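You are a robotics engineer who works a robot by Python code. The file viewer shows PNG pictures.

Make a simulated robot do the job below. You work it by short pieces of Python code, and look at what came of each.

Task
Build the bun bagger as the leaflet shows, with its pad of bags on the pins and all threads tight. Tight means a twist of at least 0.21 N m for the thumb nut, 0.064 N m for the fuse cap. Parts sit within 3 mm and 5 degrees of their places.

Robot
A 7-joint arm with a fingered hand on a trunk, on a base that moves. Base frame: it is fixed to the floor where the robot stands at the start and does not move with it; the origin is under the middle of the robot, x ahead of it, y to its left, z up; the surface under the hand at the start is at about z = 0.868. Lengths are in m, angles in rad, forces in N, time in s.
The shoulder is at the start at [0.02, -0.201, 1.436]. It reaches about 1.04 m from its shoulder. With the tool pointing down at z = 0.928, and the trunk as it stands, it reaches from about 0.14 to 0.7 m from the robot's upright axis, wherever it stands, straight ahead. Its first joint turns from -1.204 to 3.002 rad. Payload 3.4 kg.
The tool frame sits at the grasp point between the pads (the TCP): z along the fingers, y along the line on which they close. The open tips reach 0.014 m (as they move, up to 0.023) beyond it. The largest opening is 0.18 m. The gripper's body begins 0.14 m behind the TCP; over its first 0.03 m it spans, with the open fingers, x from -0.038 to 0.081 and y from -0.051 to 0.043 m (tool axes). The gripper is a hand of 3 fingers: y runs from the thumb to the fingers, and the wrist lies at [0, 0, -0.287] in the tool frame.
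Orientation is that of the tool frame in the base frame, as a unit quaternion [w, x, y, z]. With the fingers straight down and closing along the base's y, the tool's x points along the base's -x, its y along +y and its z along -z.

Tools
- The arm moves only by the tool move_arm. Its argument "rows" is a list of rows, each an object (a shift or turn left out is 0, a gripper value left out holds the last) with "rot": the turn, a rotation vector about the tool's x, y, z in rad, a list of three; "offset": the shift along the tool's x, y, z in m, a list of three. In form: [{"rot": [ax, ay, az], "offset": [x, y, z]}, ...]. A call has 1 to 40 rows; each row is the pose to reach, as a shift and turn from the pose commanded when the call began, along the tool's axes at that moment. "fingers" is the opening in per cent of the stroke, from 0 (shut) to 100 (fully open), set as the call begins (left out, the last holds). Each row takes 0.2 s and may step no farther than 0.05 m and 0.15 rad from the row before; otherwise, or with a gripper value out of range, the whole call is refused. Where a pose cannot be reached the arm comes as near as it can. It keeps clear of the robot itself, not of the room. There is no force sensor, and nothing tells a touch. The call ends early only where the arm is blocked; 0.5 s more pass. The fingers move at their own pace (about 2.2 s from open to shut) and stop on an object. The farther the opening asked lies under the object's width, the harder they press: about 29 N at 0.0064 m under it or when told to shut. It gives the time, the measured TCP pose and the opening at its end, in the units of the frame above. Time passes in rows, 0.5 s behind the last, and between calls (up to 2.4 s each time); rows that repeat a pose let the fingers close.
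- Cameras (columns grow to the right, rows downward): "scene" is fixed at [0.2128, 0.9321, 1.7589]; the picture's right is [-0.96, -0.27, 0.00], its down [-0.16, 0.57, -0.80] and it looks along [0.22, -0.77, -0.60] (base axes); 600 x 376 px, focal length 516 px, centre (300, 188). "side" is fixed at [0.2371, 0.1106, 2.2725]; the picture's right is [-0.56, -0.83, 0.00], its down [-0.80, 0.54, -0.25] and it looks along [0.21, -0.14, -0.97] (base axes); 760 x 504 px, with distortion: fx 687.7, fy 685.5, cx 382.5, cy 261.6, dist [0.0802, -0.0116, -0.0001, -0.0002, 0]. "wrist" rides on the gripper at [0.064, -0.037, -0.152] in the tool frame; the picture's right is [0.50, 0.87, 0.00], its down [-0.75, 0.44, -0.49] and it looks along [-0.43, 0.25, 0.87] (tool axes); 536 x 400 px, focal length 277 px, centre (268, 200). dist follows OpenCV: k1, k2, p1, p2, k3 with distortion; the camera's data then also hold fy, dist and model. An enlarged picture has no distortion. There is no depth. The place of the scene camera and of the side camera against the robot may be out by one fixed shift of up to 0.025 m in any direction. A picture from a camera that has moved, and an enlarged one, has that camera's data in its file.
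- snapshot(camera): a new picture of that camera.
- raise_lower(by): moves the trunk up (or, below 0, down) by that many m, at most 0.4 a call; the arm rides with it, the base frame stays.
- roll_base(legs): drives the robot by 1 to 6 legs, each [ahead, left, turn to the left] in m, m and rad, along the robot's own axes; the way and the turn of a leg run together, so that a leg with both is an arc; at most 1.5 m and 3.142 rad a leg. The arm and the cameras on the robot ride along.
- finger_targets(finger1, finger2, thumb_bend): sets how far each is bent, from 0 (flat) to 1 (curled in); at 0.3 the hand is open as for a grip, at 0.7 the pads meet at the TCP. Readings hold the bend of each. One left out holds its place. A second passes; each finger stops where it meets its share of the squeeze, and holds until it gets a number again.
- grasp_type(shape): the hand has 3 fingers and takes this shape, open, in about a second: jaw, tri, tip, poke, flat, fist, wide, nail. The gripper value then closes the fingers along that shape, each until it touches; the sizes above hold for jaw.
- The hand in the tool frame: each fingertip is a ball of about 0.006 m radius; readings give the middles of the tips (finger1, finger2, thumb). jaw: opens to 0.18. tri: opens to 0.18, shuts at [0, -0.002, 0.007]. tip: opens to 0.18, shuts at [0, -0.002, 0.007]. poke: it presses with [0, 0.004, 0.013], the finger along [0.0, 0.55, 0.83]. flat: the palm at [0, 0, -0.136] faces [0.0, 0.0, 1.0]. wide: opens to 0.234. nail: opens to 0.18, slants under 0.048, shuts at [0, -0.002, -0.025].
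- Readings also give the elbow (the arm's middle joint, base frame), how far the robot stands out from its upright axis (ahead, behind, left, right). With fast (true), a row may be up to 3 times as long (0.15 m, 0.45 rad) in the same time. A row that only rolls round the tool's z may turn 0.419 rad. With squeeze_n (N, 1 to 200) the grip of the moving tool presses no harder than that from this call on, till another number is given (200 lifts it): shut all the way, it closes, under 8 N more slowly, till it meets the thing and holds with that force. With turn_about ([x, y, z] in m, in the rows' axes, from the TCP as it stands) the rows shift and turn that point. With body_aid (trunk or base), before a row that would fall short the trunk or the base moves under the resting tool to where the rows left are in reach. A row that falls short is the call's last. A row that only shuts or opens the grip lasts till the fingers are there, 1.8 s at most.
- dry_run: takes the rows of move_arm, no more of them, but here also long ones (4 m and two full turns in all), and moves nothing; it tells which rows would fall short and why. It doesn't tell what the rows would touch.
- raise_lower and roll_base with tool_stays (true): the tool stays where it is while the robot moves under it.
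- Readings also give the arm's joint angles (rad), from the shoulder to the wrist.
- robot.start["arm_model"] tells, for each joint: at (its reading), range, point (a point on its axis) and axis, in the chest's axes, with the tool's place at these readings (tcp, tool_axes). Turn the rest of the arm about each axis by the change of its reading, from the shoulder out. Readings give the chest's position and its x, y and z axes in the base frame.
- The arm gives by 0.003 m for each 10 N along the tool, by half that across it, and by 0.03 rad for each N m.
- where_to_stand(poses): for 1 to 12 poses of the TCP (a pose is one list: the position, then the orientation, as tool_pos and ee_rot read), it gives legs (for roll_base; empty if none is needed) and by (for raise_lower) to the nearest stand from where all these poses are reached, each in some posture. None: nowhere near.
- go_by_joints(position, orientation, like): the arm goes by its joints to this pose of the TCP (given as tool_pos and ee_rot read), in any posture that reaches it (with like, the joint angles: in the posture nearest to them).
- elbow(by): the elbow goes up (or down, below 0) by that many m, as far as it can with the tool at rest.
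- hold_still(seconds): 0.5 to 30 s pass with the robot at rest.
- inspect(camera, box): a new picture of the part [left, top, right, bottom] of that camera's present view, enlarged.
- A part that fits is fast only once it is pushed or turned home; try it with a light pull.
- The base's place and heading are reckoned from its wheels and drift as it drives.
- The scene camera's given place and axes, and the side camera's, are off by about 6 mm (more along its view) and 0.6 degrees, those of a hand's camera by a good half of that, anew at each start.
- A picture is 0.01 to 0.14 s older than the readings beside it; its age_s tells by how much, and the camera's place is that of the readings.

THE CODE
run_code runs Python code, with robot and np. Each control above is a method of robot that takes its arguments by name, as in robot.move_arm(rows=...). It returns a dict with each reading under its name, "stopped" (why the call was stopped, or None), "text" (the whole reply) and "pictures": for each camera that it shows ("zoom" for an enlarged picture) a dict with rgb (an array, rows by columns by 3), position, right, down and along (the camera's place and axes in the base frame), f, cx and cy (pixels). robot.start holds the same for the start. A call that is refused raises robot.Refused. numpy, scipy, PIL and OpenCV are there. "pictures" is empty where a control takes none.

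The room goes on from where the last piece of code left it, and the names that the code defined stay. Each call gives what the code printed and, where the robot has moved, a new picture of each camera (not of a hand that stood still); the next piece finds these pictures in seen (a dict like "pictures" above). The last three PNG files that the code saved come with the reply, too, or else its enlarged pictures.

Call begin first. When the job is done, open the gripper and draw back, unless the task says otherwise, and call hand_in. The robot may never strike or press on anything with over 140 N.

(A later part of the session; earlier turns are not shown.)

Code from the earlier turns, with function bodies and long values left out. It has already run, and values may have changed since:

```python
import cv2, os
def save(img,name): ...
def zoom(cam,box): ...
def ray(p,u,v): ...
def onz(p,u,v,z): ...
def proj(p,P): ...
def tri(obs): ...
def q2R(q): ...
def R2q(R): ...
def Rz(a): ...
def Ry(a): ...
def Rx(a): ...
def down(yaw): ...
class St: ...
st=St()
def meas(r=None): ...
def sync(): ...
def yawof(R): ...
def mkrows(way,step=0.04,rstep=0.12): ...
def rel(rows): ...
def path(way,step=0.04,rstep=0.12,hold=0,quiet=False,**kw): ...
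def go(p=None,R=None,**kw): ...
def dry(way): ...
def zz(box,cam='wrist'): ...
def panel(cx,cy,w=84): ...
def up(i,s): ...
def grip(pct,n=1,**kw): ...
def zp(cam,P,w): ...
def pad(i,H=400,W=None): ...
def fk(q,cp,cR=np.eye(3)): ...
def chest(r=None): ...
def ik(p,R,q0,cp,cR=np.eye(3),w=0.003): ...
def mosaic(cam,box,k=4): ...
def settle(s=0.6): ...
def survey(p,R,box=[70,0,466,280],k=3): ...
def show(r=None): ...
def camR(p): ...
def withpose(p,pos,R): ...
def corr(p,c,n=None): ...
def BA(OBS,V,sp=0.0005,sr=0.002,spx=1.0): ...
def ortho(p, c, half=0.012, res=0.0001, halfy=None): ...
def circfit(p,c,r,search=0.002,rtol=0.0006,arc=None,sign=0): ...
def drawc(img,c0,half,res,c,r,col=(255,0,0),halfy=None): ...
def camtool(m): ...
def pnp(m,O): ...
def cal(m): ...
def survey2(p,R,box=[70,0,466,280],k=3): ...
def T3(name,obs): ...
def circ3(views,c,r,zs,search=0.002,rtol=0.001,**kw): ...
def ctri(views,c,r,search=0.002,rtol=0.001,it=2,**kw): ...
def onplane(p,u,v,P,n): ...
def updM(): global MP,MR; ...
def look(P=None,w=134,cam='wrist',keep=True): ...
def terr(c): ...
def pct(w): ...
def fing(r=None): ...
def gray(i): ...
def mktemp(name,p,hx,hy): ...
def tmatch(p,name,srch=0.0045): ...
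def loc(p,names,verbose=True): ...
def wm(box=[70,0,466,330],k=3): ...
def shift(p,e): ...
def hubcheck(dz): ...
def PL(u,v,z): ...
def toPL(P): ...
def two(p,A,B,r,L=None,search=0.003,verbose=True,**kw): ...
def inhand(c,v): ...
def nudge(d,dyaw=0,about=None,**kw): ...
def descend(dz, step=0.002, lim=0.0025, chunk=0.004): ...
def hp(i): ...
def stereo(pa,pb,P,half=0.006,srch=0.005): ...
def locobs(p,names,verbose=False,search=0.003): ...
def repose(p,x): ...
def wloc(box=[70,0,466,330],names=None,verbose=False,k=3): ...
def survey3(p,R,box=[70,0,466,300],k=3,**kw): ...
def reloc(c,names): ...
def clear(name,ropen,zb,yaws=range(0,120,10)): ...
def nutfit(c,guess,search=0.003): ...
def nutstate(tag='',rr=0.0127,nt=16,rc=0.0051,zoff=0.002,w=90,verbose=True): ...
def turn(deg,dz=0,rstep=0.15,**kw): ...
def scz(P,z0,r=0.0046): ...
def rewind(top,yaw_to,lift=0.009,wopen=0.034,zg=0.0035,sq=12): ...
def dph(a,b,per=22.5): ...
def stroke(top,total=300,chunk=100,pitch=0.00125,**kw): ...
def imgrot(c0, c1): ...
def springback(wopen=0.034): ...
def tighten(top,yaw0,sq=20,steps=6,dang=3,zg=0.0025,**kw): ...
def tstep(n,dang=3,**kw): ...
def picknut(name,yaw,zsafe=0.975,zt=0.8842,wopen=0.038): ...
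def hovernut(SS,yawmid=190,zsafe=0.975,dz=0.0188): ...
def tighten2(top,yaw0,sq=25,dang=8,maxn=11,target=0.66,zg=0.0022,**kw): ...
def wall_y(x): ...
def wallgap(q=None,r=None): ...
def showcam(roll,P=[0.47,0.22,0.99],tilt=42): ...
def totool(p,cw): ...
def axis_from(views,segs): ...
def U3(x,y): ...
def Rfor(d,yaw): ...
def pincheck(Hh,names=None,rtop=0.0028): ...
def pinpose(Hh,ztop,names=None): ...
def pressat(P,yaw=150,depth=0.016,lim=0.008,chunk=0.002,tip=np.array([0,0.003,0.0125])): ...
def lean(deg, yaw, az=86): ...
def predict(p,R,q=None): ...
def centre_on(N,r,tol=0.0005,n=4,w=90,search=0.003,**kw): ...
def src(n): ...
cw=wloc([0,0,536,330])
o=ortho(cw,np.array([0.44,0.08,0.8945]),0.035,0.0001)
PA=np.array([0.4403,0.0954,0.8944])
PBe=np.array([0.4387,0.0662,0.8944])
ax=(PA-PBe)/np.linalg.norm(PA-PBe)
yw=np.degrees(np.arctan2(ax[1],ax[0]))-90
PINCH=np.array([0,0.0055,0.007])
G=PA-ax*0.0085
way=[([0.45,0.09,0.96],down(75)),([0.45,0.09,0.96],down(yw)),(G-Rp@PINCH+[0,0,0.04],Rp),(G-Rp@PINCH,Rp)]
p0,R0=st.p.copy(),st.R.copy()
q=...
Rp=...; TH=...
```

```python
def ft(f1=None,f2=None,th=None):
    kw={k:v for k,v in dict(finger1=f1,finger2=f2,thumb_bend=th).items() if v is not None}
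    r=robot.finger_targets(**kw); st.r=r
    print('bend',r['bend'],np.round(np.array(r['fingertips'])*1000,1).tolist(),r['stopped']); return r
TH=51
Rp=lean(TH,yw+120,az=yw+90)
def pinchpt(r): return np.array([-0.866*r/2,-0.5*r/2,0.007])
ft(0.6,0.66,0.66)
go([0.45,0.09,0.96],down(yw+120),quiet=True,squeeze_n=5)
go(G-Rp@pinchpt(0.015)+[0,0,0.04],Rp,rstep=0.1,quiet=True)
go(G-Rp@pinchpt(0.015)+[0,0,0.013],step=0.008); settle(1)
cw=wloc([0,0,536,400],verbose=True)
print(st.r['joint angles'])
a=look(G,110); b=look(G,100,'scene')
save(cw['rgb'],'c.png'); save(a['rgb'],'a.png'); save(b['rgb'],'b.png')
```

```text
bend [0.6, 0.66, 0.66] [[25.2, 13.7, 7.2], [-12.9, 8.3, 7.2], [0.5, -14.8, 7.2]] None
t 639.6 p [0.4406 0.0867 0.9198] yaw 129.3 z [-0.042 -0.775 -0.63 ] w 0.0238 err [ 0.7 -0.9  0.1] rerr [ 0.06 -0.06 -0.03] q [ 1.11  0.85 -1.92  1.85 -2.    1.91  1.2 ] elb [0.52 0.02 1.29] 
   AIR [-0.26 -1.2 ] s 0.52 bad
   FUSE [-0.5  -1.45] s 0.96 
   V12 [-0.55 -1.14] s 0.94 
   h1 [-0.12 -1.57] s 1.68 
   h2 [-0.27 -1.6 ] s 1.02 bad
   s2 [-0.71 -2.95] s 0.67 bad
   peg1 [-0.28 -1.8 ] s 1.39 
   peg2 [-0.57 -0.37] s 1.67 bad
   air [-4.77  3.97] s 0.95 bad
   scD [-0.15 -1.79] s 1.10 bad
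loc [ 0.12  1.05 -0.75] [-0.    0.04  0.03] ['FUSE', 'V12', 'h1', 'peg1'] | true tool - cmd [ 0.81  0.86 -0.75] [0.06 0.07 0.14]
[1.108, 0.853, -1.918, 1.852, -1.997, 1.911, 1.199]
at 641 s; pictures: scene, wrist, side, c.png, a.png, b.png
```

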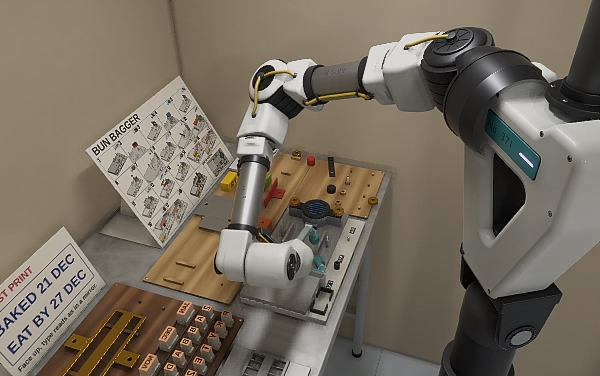

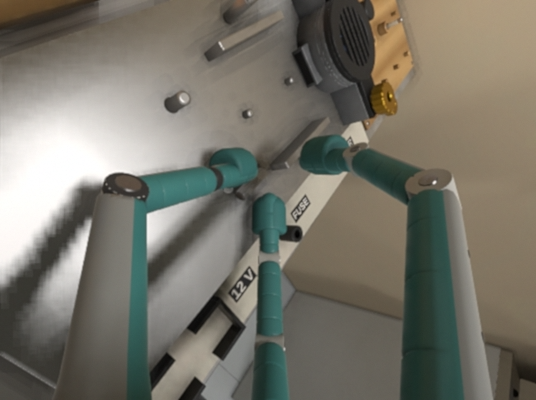

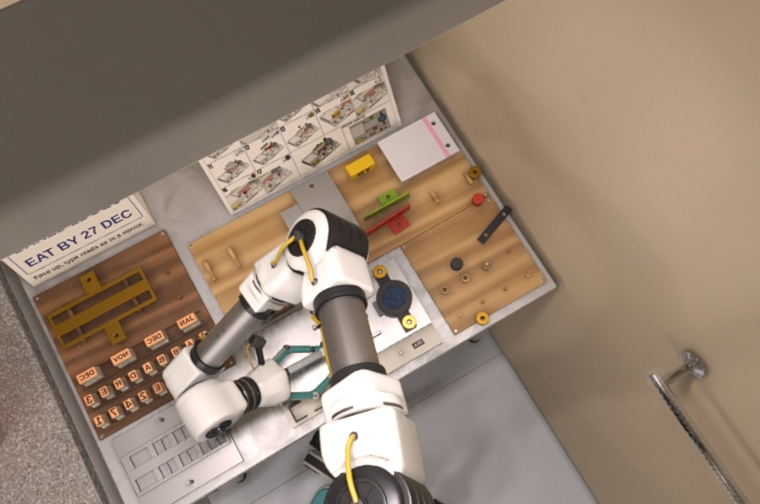

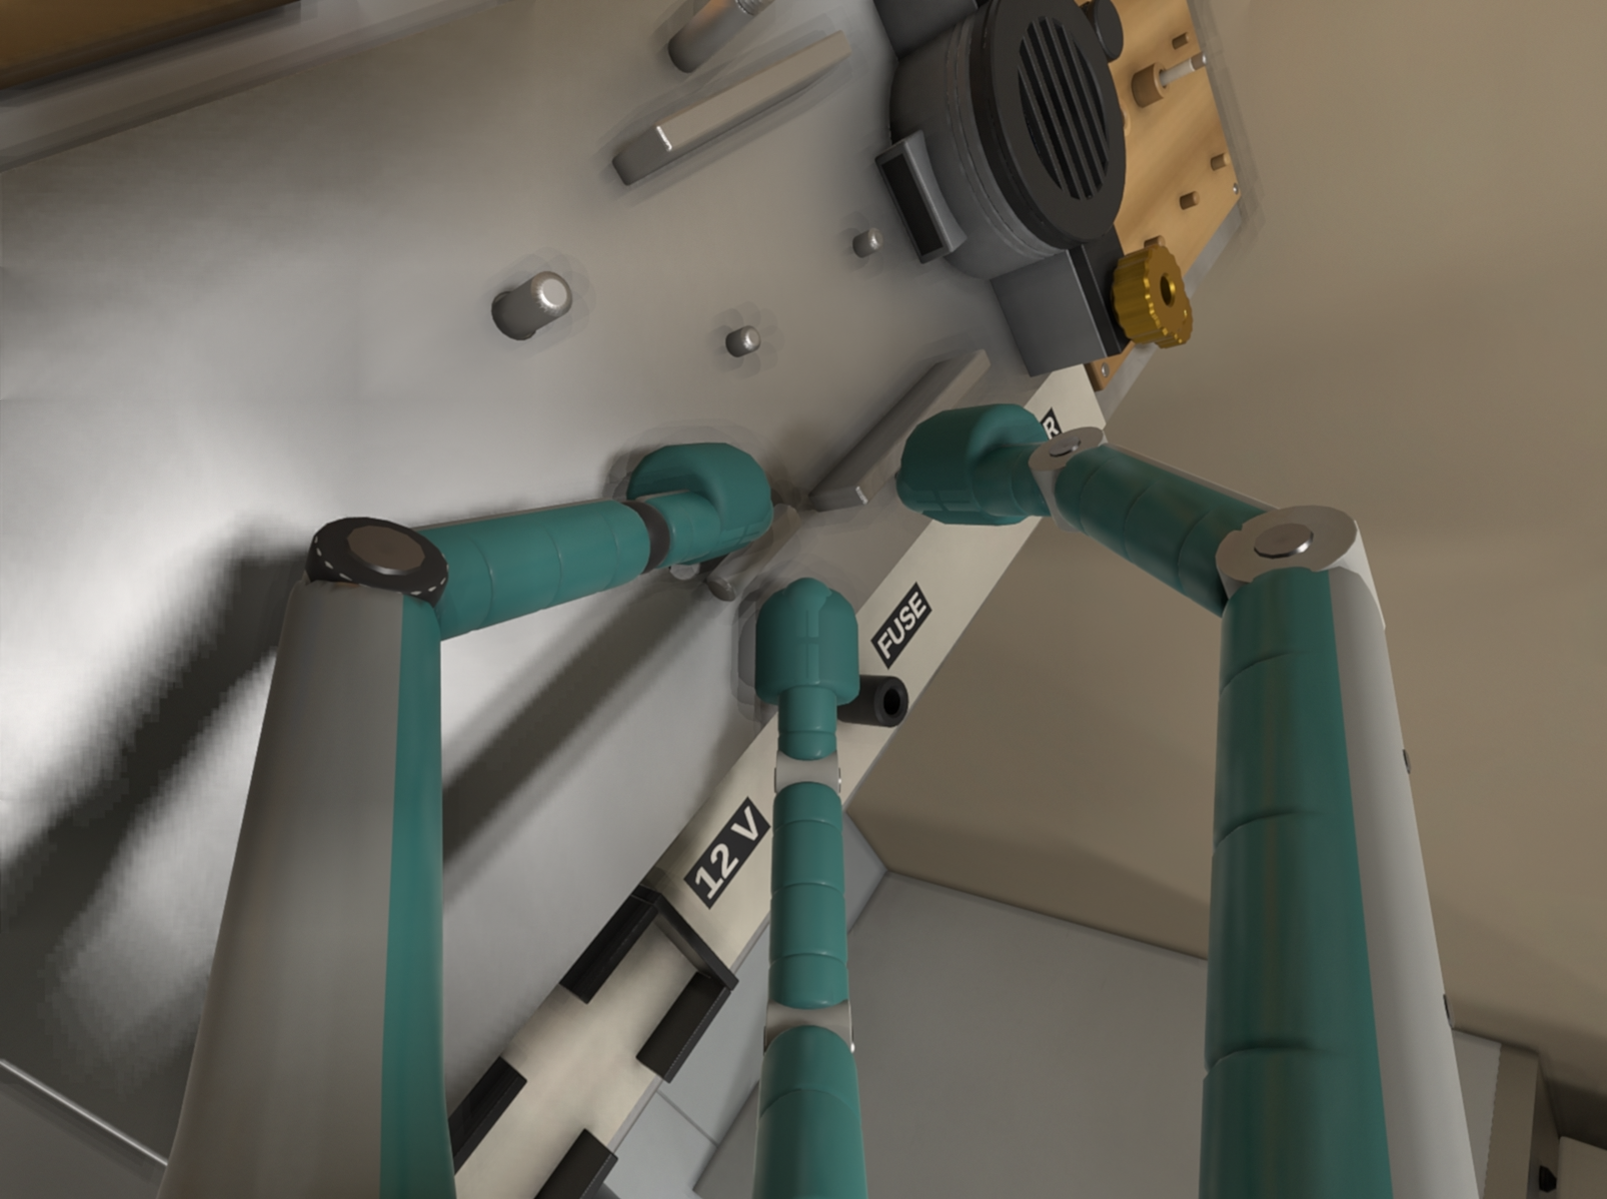

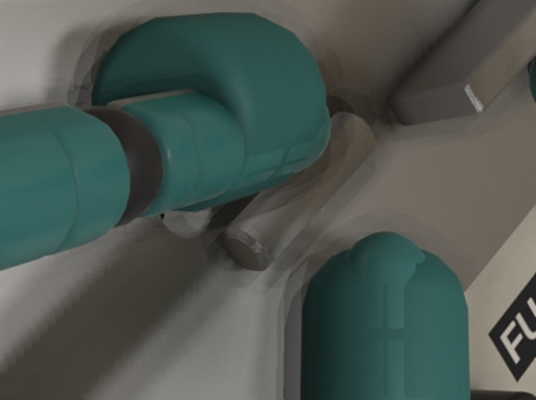

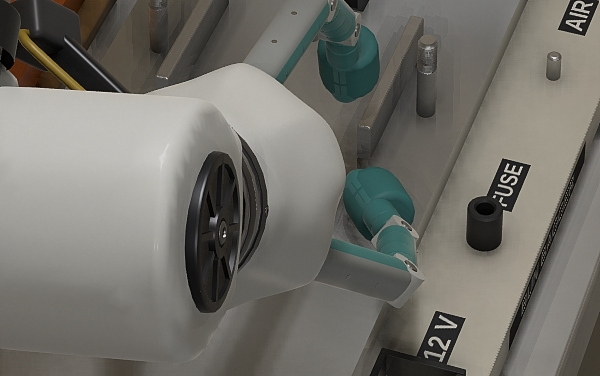

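```python
def upz(n=2):
    v=[];
    for i in range(n):
        c=look(w=536,keep=False); v.append(c['tp']-st.p)
    return np.mean(v,0)
T0=G-Rp@pinchpt(0.0153)-np.array([0.0008,0,0])
go(T0+[0,0,0.006],step=0.004,quiet=True); settle(0.5); print(np.round(upz()*1000,1))
for dz in (0.003,0.0015,0.0,-0.001):
    go(T0+[0,0,dz],step=0.002,quiet=True)
    u=upz(); print(dz,np.round(u*1000,1),np.round((np.array(st.r['tool_pos'])-st.p)*1000,1),st.r['bend'],st.r['stopped'])
    if u[2]>0.0015: break
cw=wloc([0,0,536,400],['FUSE','V12','h1','peg1'])
a=look(G,110); save(a['rgb'],'a.png')
```

```text
[ 0.6 -0.7  0.7]
0.003 [0.2 0.4 0.3] [ 0.  -1.1  0.5] [0.6, 0.66, 0.66] None
0.0015 [ 1.1 -1.1  1.3] [0.  0.7 1.3] [0.6, 0.66, 0.66] None
0.0 [ 1.4 -0.7  2.7] [0.1 1.  2.7] [0.6, 0.66, 0.66] None
loc [ 0.38  1.72 -0.48] [-0.    0.04  0.09] ['FUSE', 'h1', 'peg1'] | true tool - cmd [1.78 0.85 2.24] [-0.11 -0.03  0.07]
at 644 s; pictures: scene, wrist, side, a.png
```

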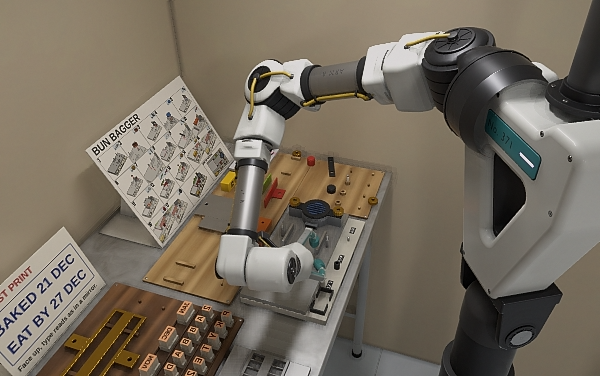

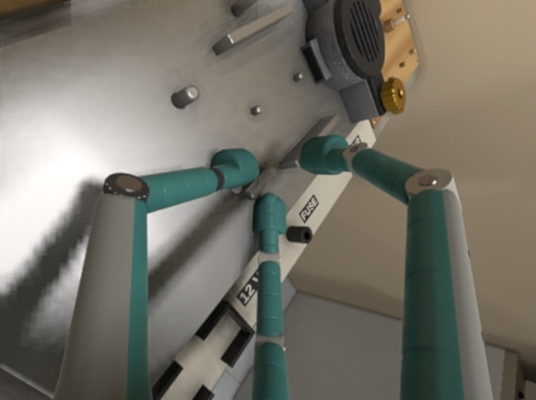

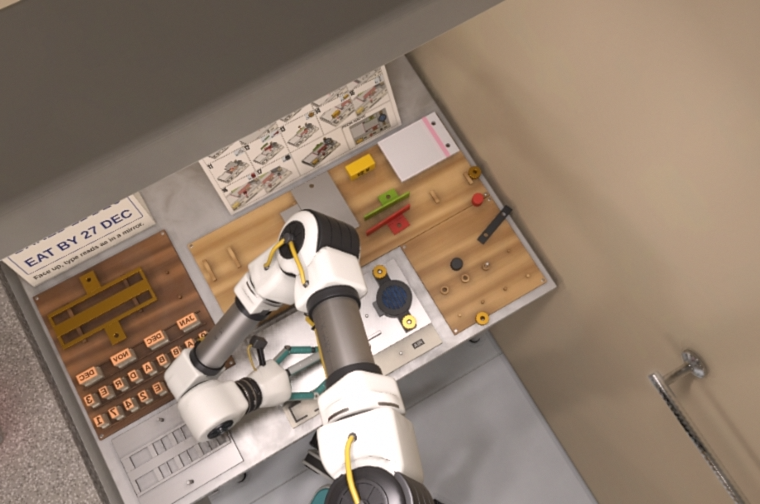

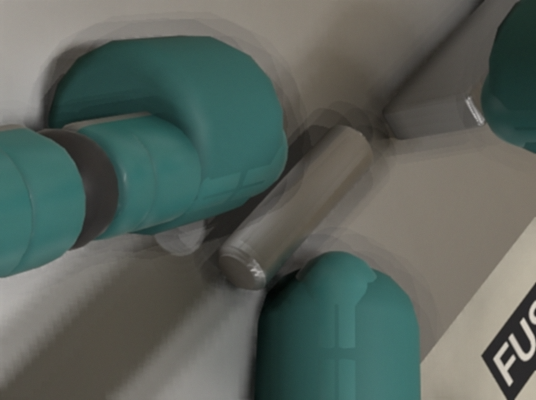

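```python
def drawtips(c,k=2,extra=[]):
    im=up(c['rgb'],k)
    for t in st.r['fingertips']:
        P=inhand(c,np.array(t)); u,v=proj(c,P)[0]*k; rr=c['f']*0.006/np.linalg.norm(P-c['position'])*k
        cv2.circle(im,(int(u),int(v)),int(rr),(255,255,0),1)
    for P in extra:
        u,v=proj(c,P)[0]*k; cv2.drawMarker(im,(int(u),int(v)),(255,0,0),cv2.MARKER_CROSS,14,1)
    return im
a=repose(look(G,110),cw['x']); save(drawtips(a,2,[PA,PBe,G]),'a.png')
go(st.p+[-0.0005,0.0005,0.0005],quiet=True,squeeze_n=8)
ft(None,0.676,0.676)
a=look(G,110); save(drawtips(a),'b.png'); print(np.round(upz()*1000,1))
ft(None,0.70,0.70)
a=look(G,110); save(drawtips(a),'c.png'); print(np.round(upz()*1000,1))
```

```text
bend [0.6, 0.67, 0.66] [[25.0, 15.0, 6.7], [-9.9, 5.7, 8.0], [-0.7, -13.5, 5.7]] None
[ 0.5 -1.   2.4]
bend [0.6, 0.69, 0.7] [[25.0, 15.0, 6.7], [-7.8, 4.8, 9.2], [0.4, -6.7, 7.2]] None
[ 0.2 -0.5  2.4]
at 647 s; pictures: scene, wrist, side, a.png, b.png, c.png
```

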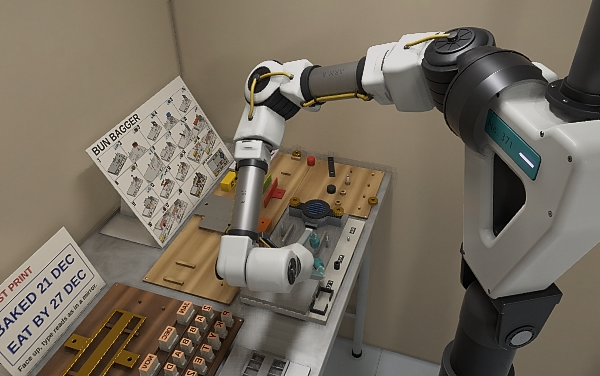

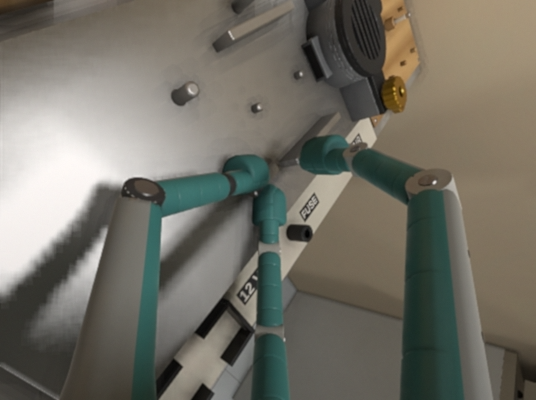

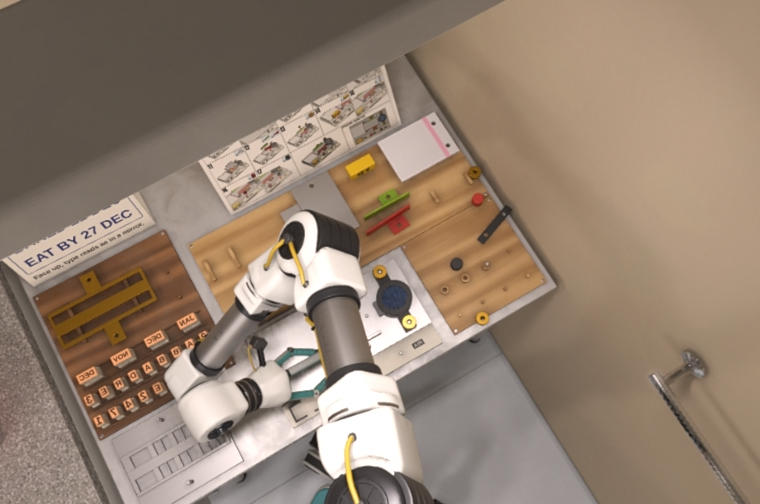

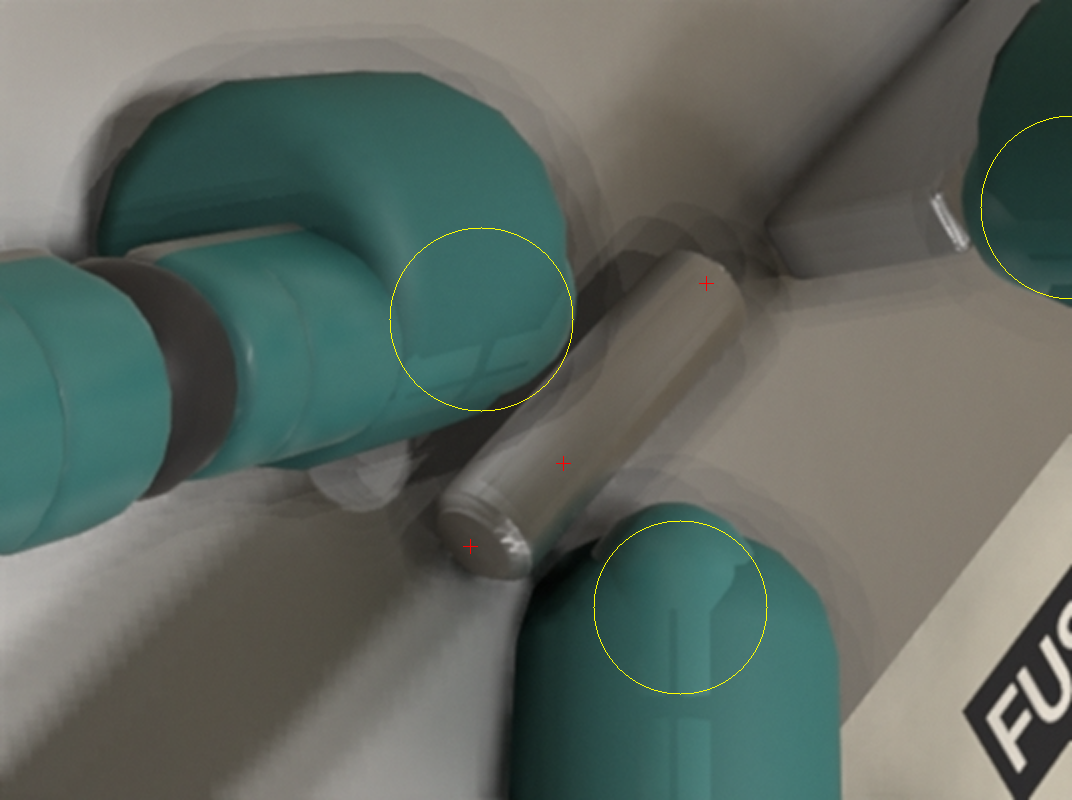

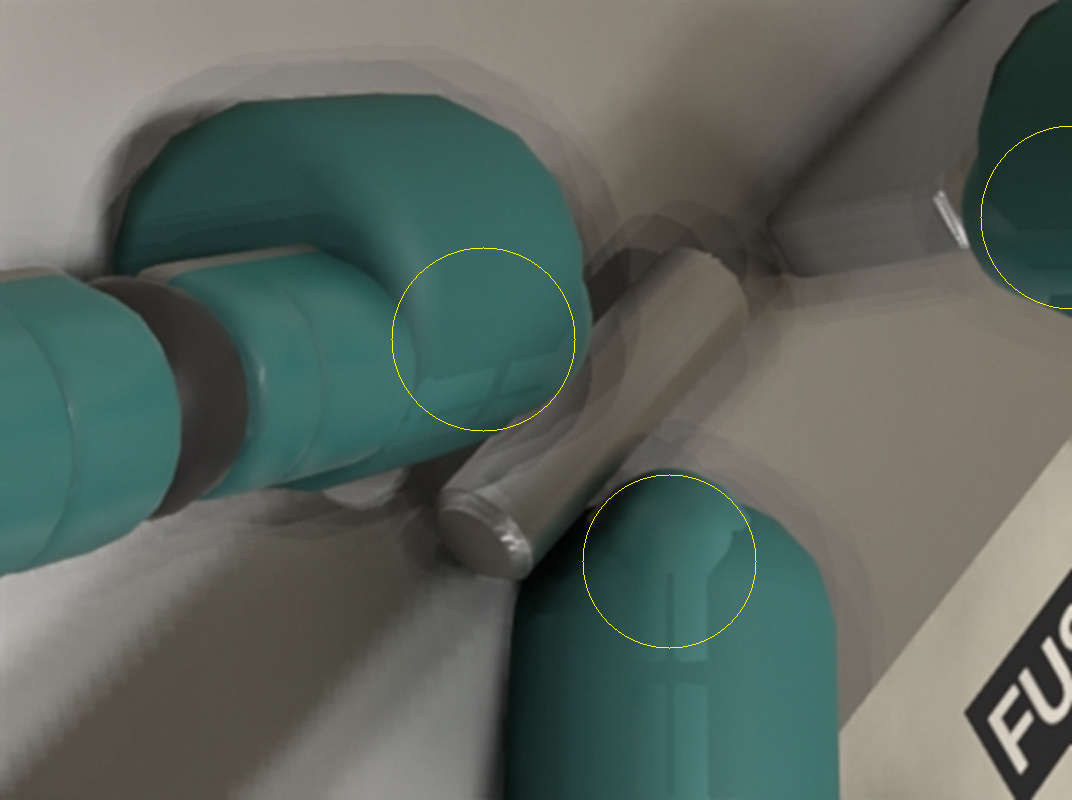

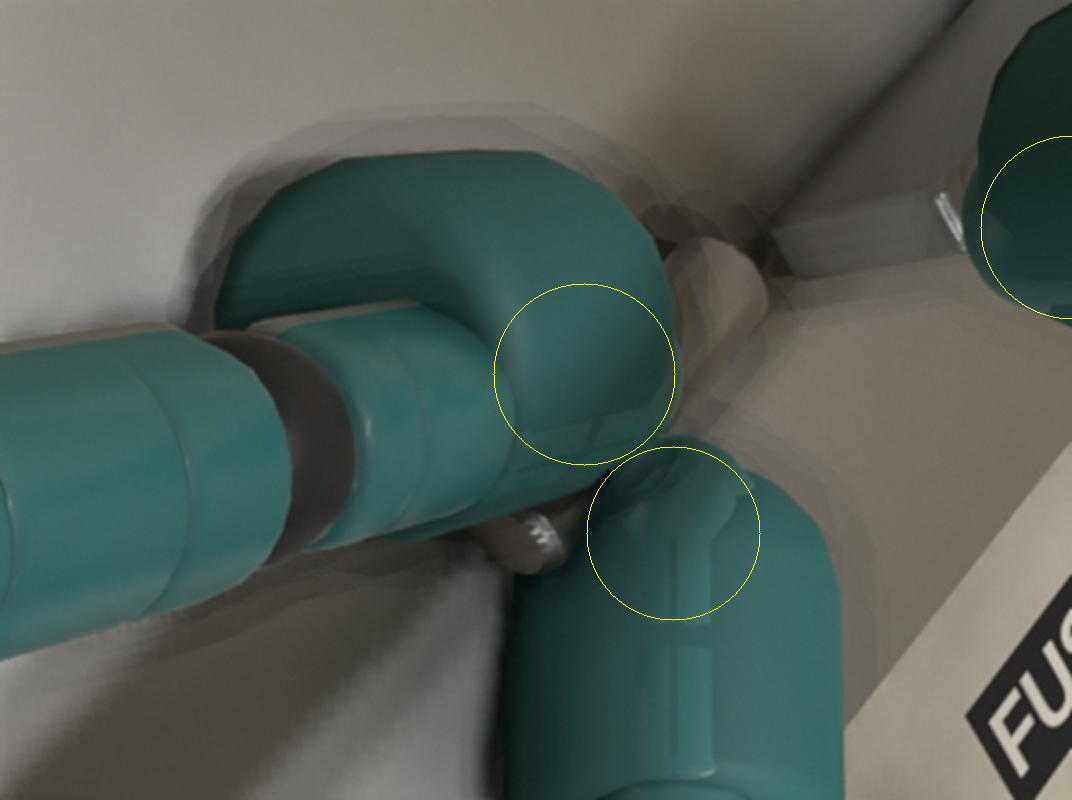

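```python
go(st.p+[0,0,0.003],step=0.002,quiet=True); print(np.round(upz()*1000,1),st.r['bend'],np.round(np.array(st.r['fingertips'])*1000,1).tolist())
a=look(G,110); save(drawtips(a),'a.png')
go(st.p+[0,0,0.005],step=0.002,quiet=True); print(np.round(upz()*1000,1),st.r['bend'],np.round(np.array(st.r['fingertips'])*1000,1).tolist())
a=look(G,110); save(drawtips(a),'b.png')
```

```text
[0.9 0.6 1.2] [0.6, 0.69, 0.69] [[25.0, 15.0, 6.7], [-7.6, 1.8, 7.7], [0.0, -7.3, 7.6]]
[ 0.6 -0.2  0.7] [0.6, 0.7, 0.7] [[25.0, 15.0, 6.7], [-5.0, 3.5, 6.7], [0.0, -6.5, 8.5]]
at 649 s; pictures: scene, wrist, side, a.png, b.png
```

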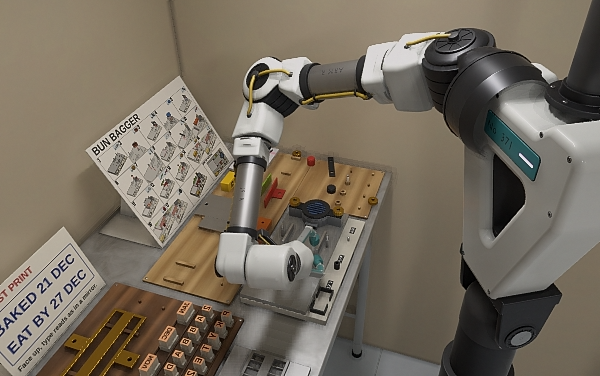

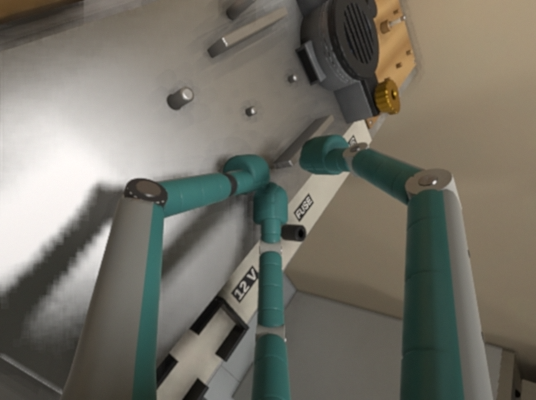

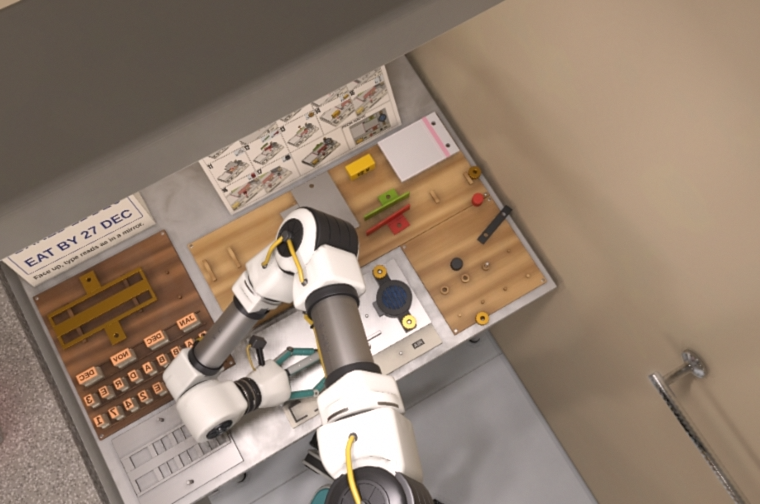

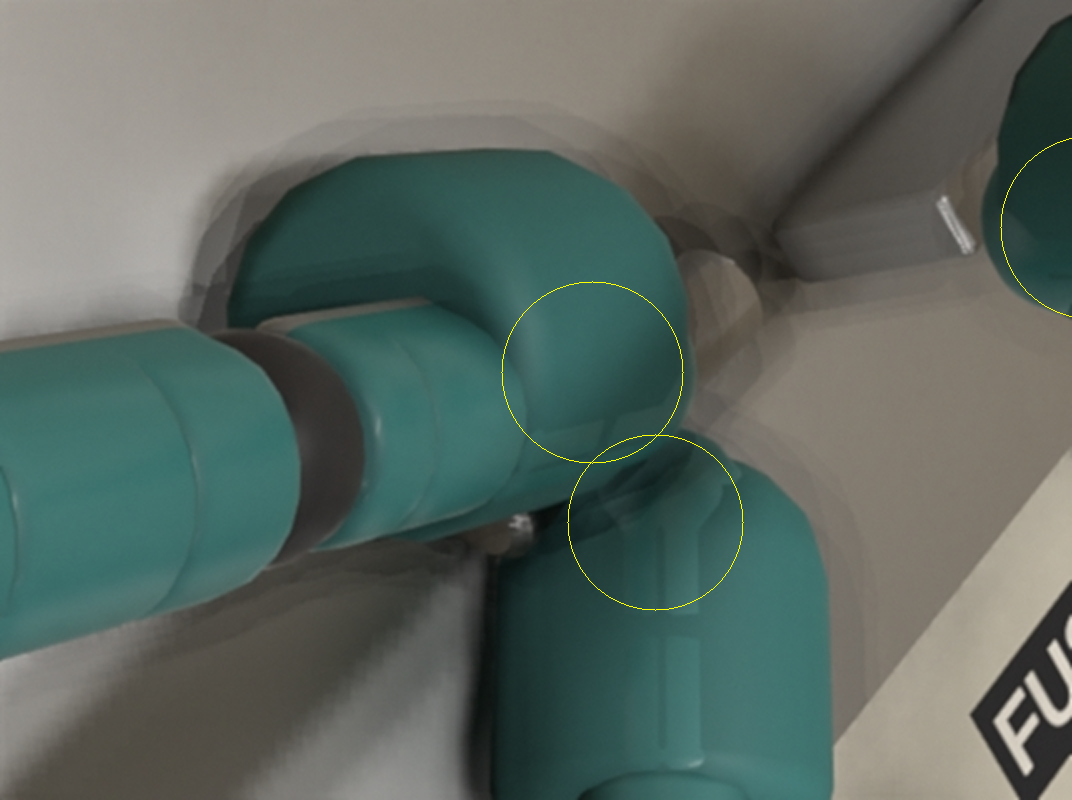

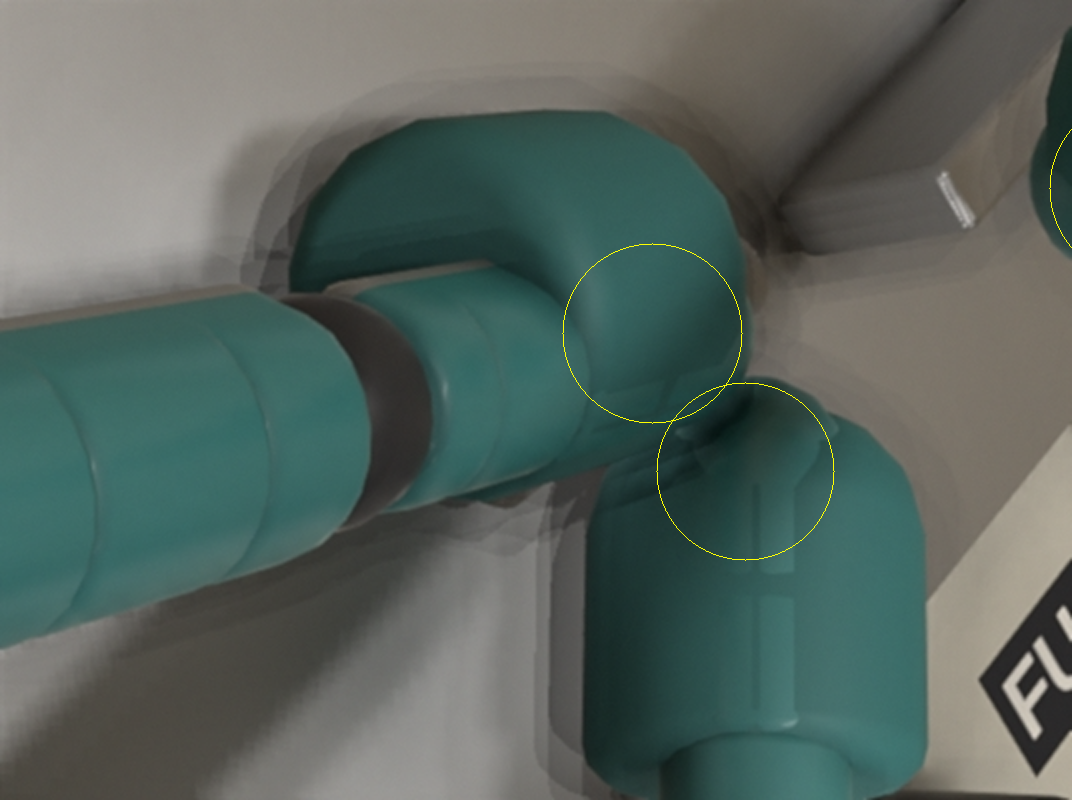

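```python
go(st.p+[0,0,0.03],step=0.01,quiet=True)
ft(0.55,0.55,0.55)
go([0.45,0.10,0.975],down(177),rstep=0.12,quiet=True)
ims=[]
for b in (0.75,0.85,1.0):
    ft(None,None,b); settle(0.5); print(st.r['bend'],np.round(np.array(st.r['fingertips'])*1000,1).tolist())
    ims.append(look(st.p+[0,0,0.05],130,'scene')['rgb'])
ft(0.66,0.66,None); ims.append(look(st.p+[0,0,0.05],130,'scene')['rgb'])
save(np.vstack([np.hstack(ims[:2]),np.hstack(ims[2:])]),'a.png')
```

```text
bend [0.55, 0.62, 0.62] [[35.1, 19.4, 6.6], [-20.7, 11.8, 6.7], [0.1, -21.7, 6.8]] None
bend [0.55, 0.55, 0.64] [[35.1, 19.4, 6.6], [-35.0, 19.7, 6.6], [-0.6, -18.2, 6.2]] None
[0.55, 0.55, 0.67] [[35.1, 19.4, 6.6], [-35.0, 19.7, 6.6], [0.4, -9.1, 4.7]]
bend [0.55, 0.55, 0.84] [[35.1, 19.4, 6.6], [-35.0, 19.7, 6.6], [0.0, 23.3, -9.1]] None
[0.55, 0.55, 0.85] [[35.1, 19.4, 6.6], [-35.0, 19.7, 6.6], [-0.2, 26.6, -11.5]]
bend [0.55, 0.55, 0.97] [[35.1, 19.4, 6.6], [-35.0, 19.7, 6.6], [-0.6, 51.6, -33.7]] None
[0.55, 0.55, 1.0] [[35.1, 19.4, 6.6], [-35.0, 19.7, 6.6], [0.5, 52.7, -37.7]]
bend [0.63, 0.64, 1.0] [[19.1, 11.6, 8.3], [-17.5, 9.9, 7.7], [0.5, 52.7, -37.7]] None
at 661 s; pictures: scene, wrist, side, a.png
```

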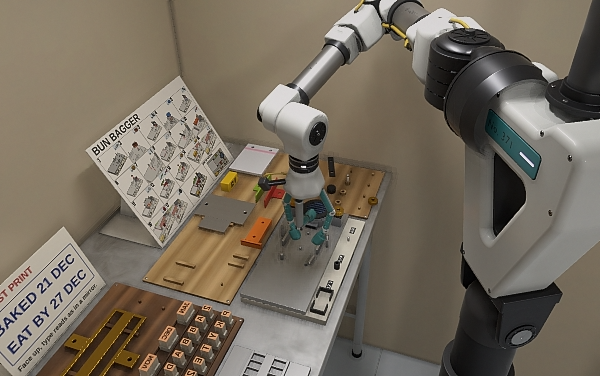

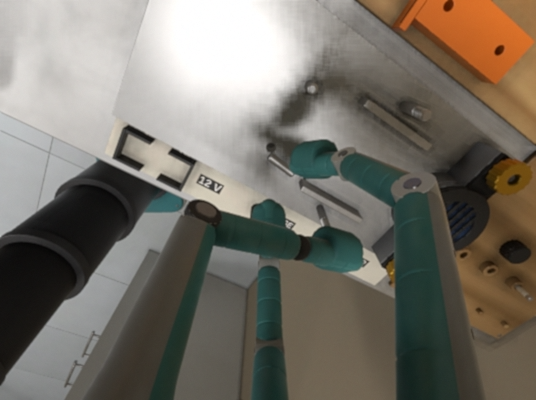

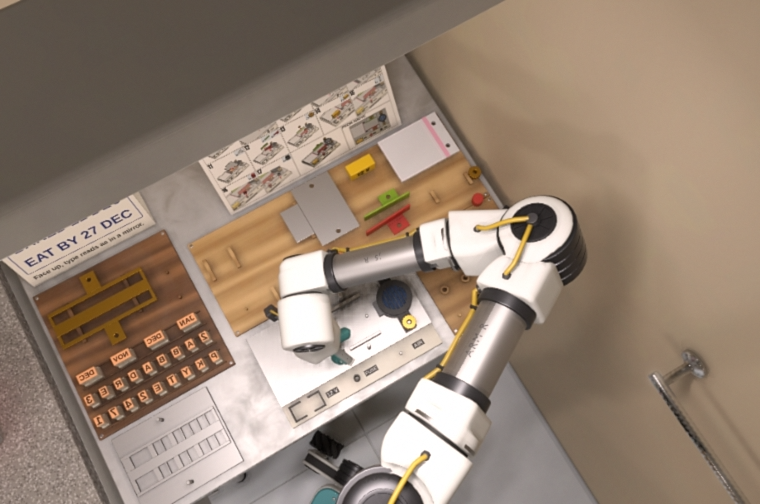

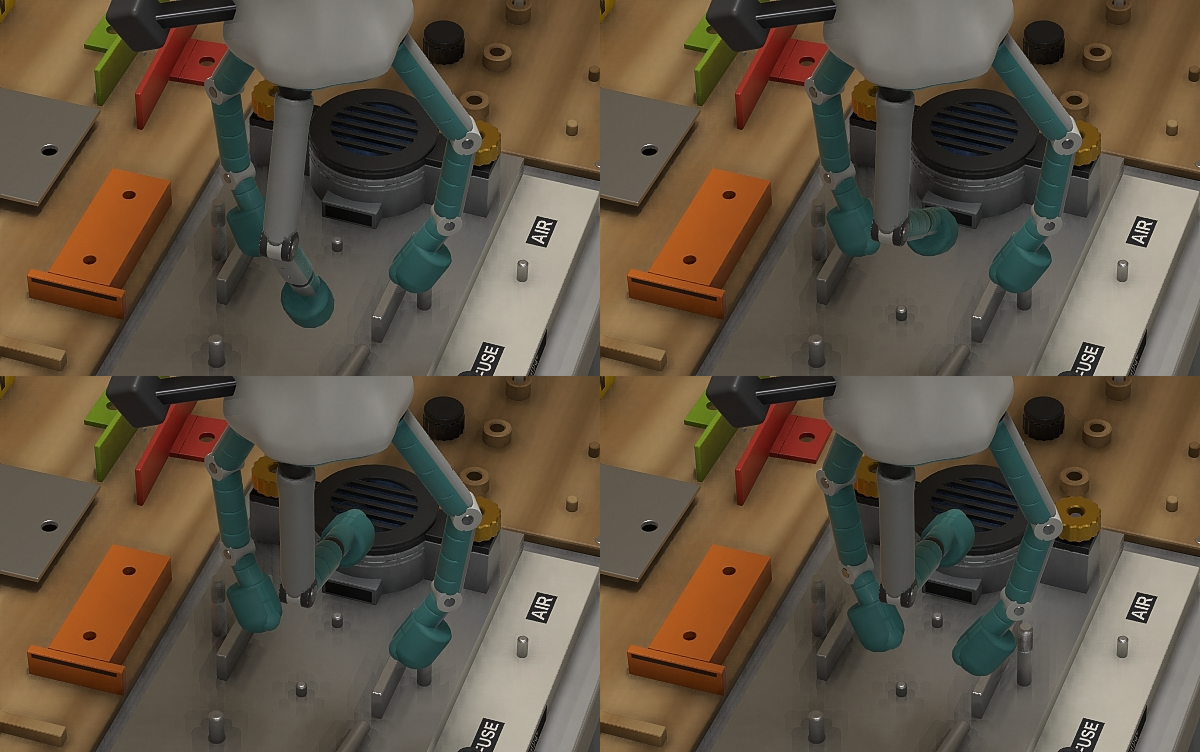

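```python
go([0.447,0.105,0.95],quiet=True); settle(1)
cw=wloc([0,0,536,330],['FUSE','V12','h1','h2','peg1','peg2','s2','s1'])
o=ortho(cw,np.array([0.44,0.08,0.8945]),0.035,0.0001)
save(o,'a.png')
cs=look([0.44,0.08,0.8945],100,'scene'); save(ortho(cs,np.array([0.44,0.08,0.8945]),0.035,0.0001),'b.png')
print(st.r['bend'])
```

```text
loc [0.71 0.41 0.82] [0.01 0.01 0.01] ['V12', 'h2'] | true tool - cmd [ 1.41 -1.34  0.81] [-0.42  0.05 -0.13]
[0.66, 0.66, 1.0]
at 663 s; pictures: scene, wrist, side, a.png, b.png
```

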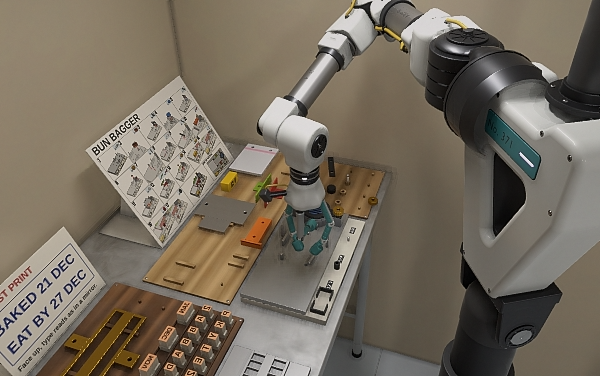

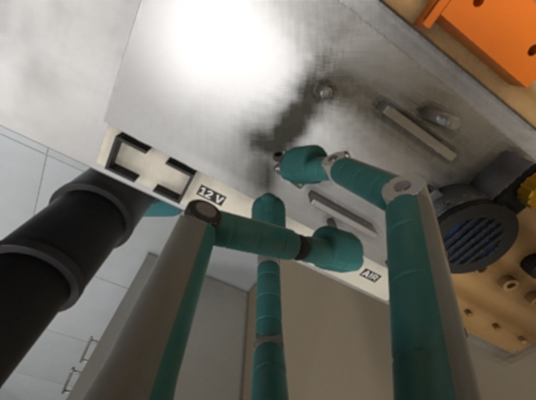

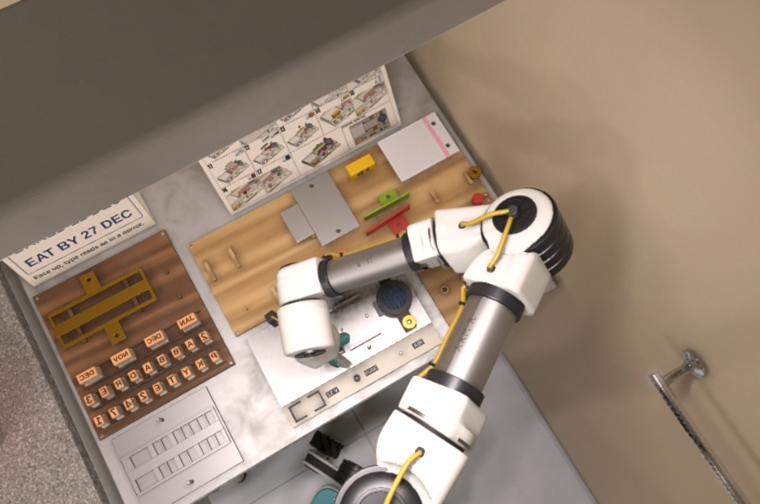

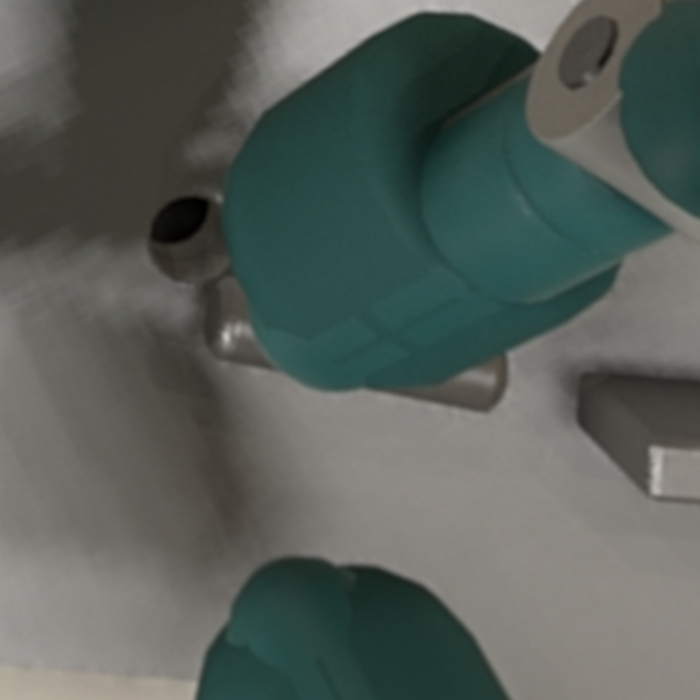

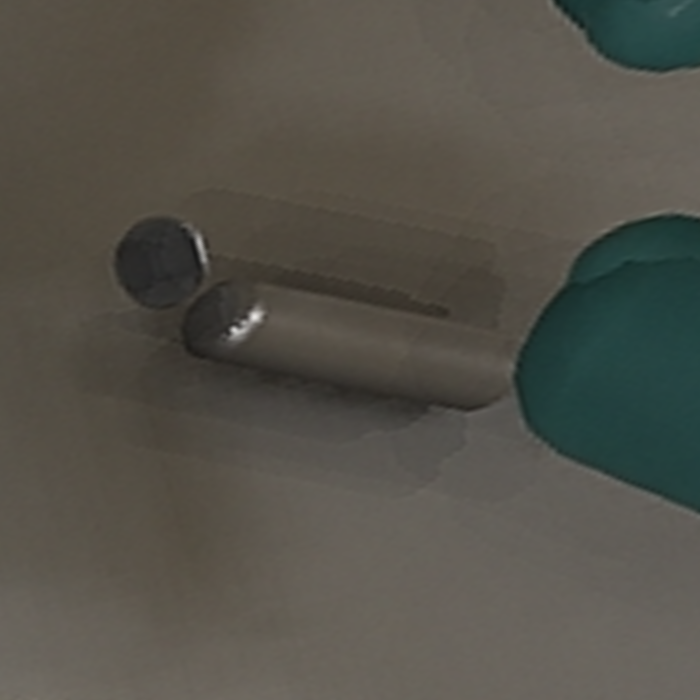

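```python
PA=np.array([0.4434,0.0935,0.8944]); PBe=np.array([0.4380,0.0645,0.8944])
ax=(PA-PBe)/np.linalg.norm(PA-PBe); yw=np.degrees(np.arctan2(ax[1],ax[0]))-90; print(yw)
G=PA-ax*0.008; G[2]=0.897
TH=50; Rp=lean(TH,yw+180,az=yw+90)
def pinchpt(r): return np.array([0,r/2,0.007])
T0=G-Rp@pinchpt(0.013)-np.array([0.0010,0.0005,0])
dry([(T0+[0,0,0.04],Rp),(T0,Rp)])
ft(0.666,0.666,None)
go(T0+[0,0,0.04],Rp,rstep=0.1,quiet=True)
go(T0+[0,0,0.010],step=0.008); settle(1)
cw=wloc([0,0,536,400],['FUSE','V12','h1','h2','peg1','peg2'],verbose=True)
a=repose(look(G,110),cw['x']); save(drawtips(a,2,[PA,PBe,G]),'a.png')
print('pinch point',np.round((inhand(cw,pinchpt(0.0136))-G)*1000,1))
```

```text
-10.548065418142158
every row is in reach
fingertips at the last pose, as now bent (base frame): [[0.453, 0.081, 0.899], [0.428, 0.086, 0.899], [0.442, 0.089, 0.962]]
bend [0.66, 0.66, 1.0] [[12.4, 8.2, 6.6], [-13.0, 7.6, 6.9], [0.5, 52.7, -37.7]] None
t 667.5 p [0.4418 0.0957 0.9071] yaw 169.5 z [-0.138 -0.752 -0.644] w 0.0503 err [-0.9  1.2  0.6] rerr [ 0.1  -0.08  0.07] q [ 1.3   0.78 -2.18  1.75 -1.79  1.7   0.22] elb [0.54 0.05 1.33] 
   FUSE [-0.71 -2.41] s 0.27 bad
   V12 [0. 0.] s 0.00 bad
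   h1 [ 0.03 -2.86] s 1.08 bad
   h2 [-0.18 -2.26] s 1.23 bad
   peg1 [-0.43 -1.49] s 1.42 
   peg2 [-0.72 -2.37] s 1.54 
loc [-0.01  0.12 -0.61] [ 0.02 -0.    0.01] ['peg1', 'peg2'] | true tool - cmd [ 1.37 -0.39  0.32] [ 0.1  -0.05  0.08]
pinch point [ 0.3 -1.1 10.5]
at 668 s; pictures: scene, wrist, side, a.png
```

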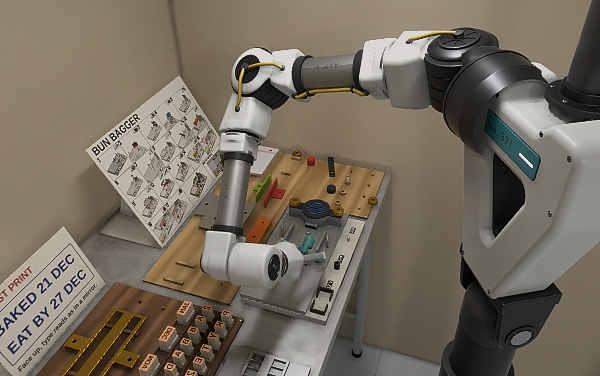

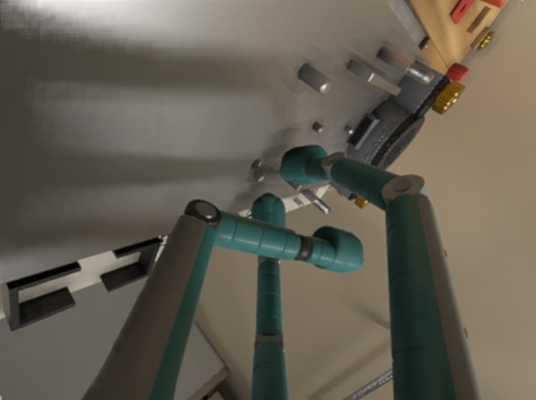

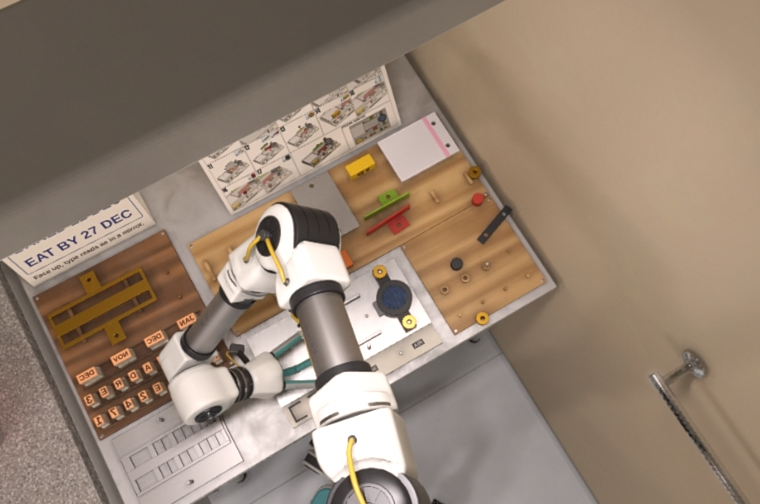

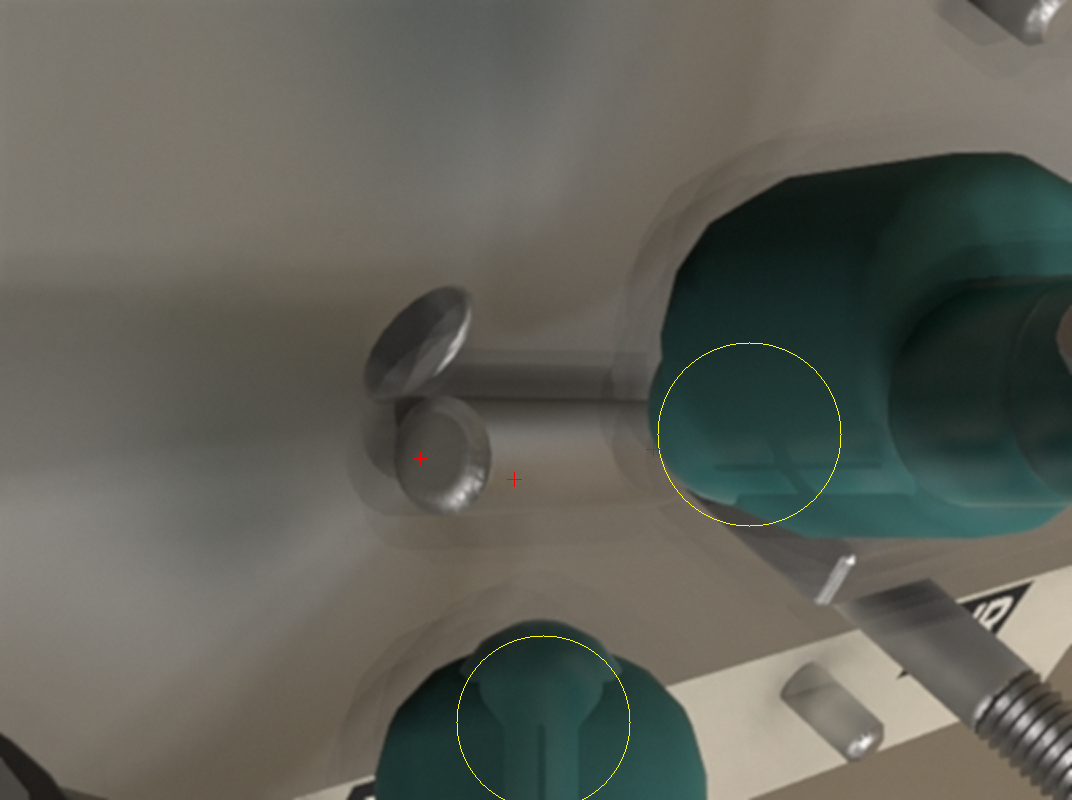

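```python
go(T0+[0,0,0.005],step=0.004,quiet=True); settle(0.5); print(np.round(upz()*1000,1))
for dz in (0.003,0.0015,0.0005,-0.0005,-0.0015):
    go(T0+[0,0,dz],step=0.002,quiet=True)
    u=upz(); print(dz,np.round(u*1000,1),np.round((np.array(st.r['tool_pos'])-st.p)*1000,1),st.r['bend'],st.r['stopped'])
    if (u[2]+st.r['tool_pos'][2]-st.p[2])/2>0.0013: break
a=look(G,110); save(drawtips(a,2,[PA,PBe,G]),'a.png')
```

```text
[ 0.4 -1.1 -0.3]
0.003 [ 1.8 -0.4  1.1] [ 0.  -0.5  0.3] [0.66, 0.66, 1.0] None
0.0015 [1.8 0.2 0.7] [0.3 0.8 0.7] [0.66, 0.66, 1.0] None
0.0005 [ 1.4 -0.3  0.6] [ 1.3 -0.4  0.2] [0.66, 0.66, 1.0] None
-0.0005 [ 1.  -0.9  1.8] [ 1.  -0.9  1.3] [0.66, 0.66, 1.0] None
at 672 s; pictures: scene, wrist, side, a.png
```

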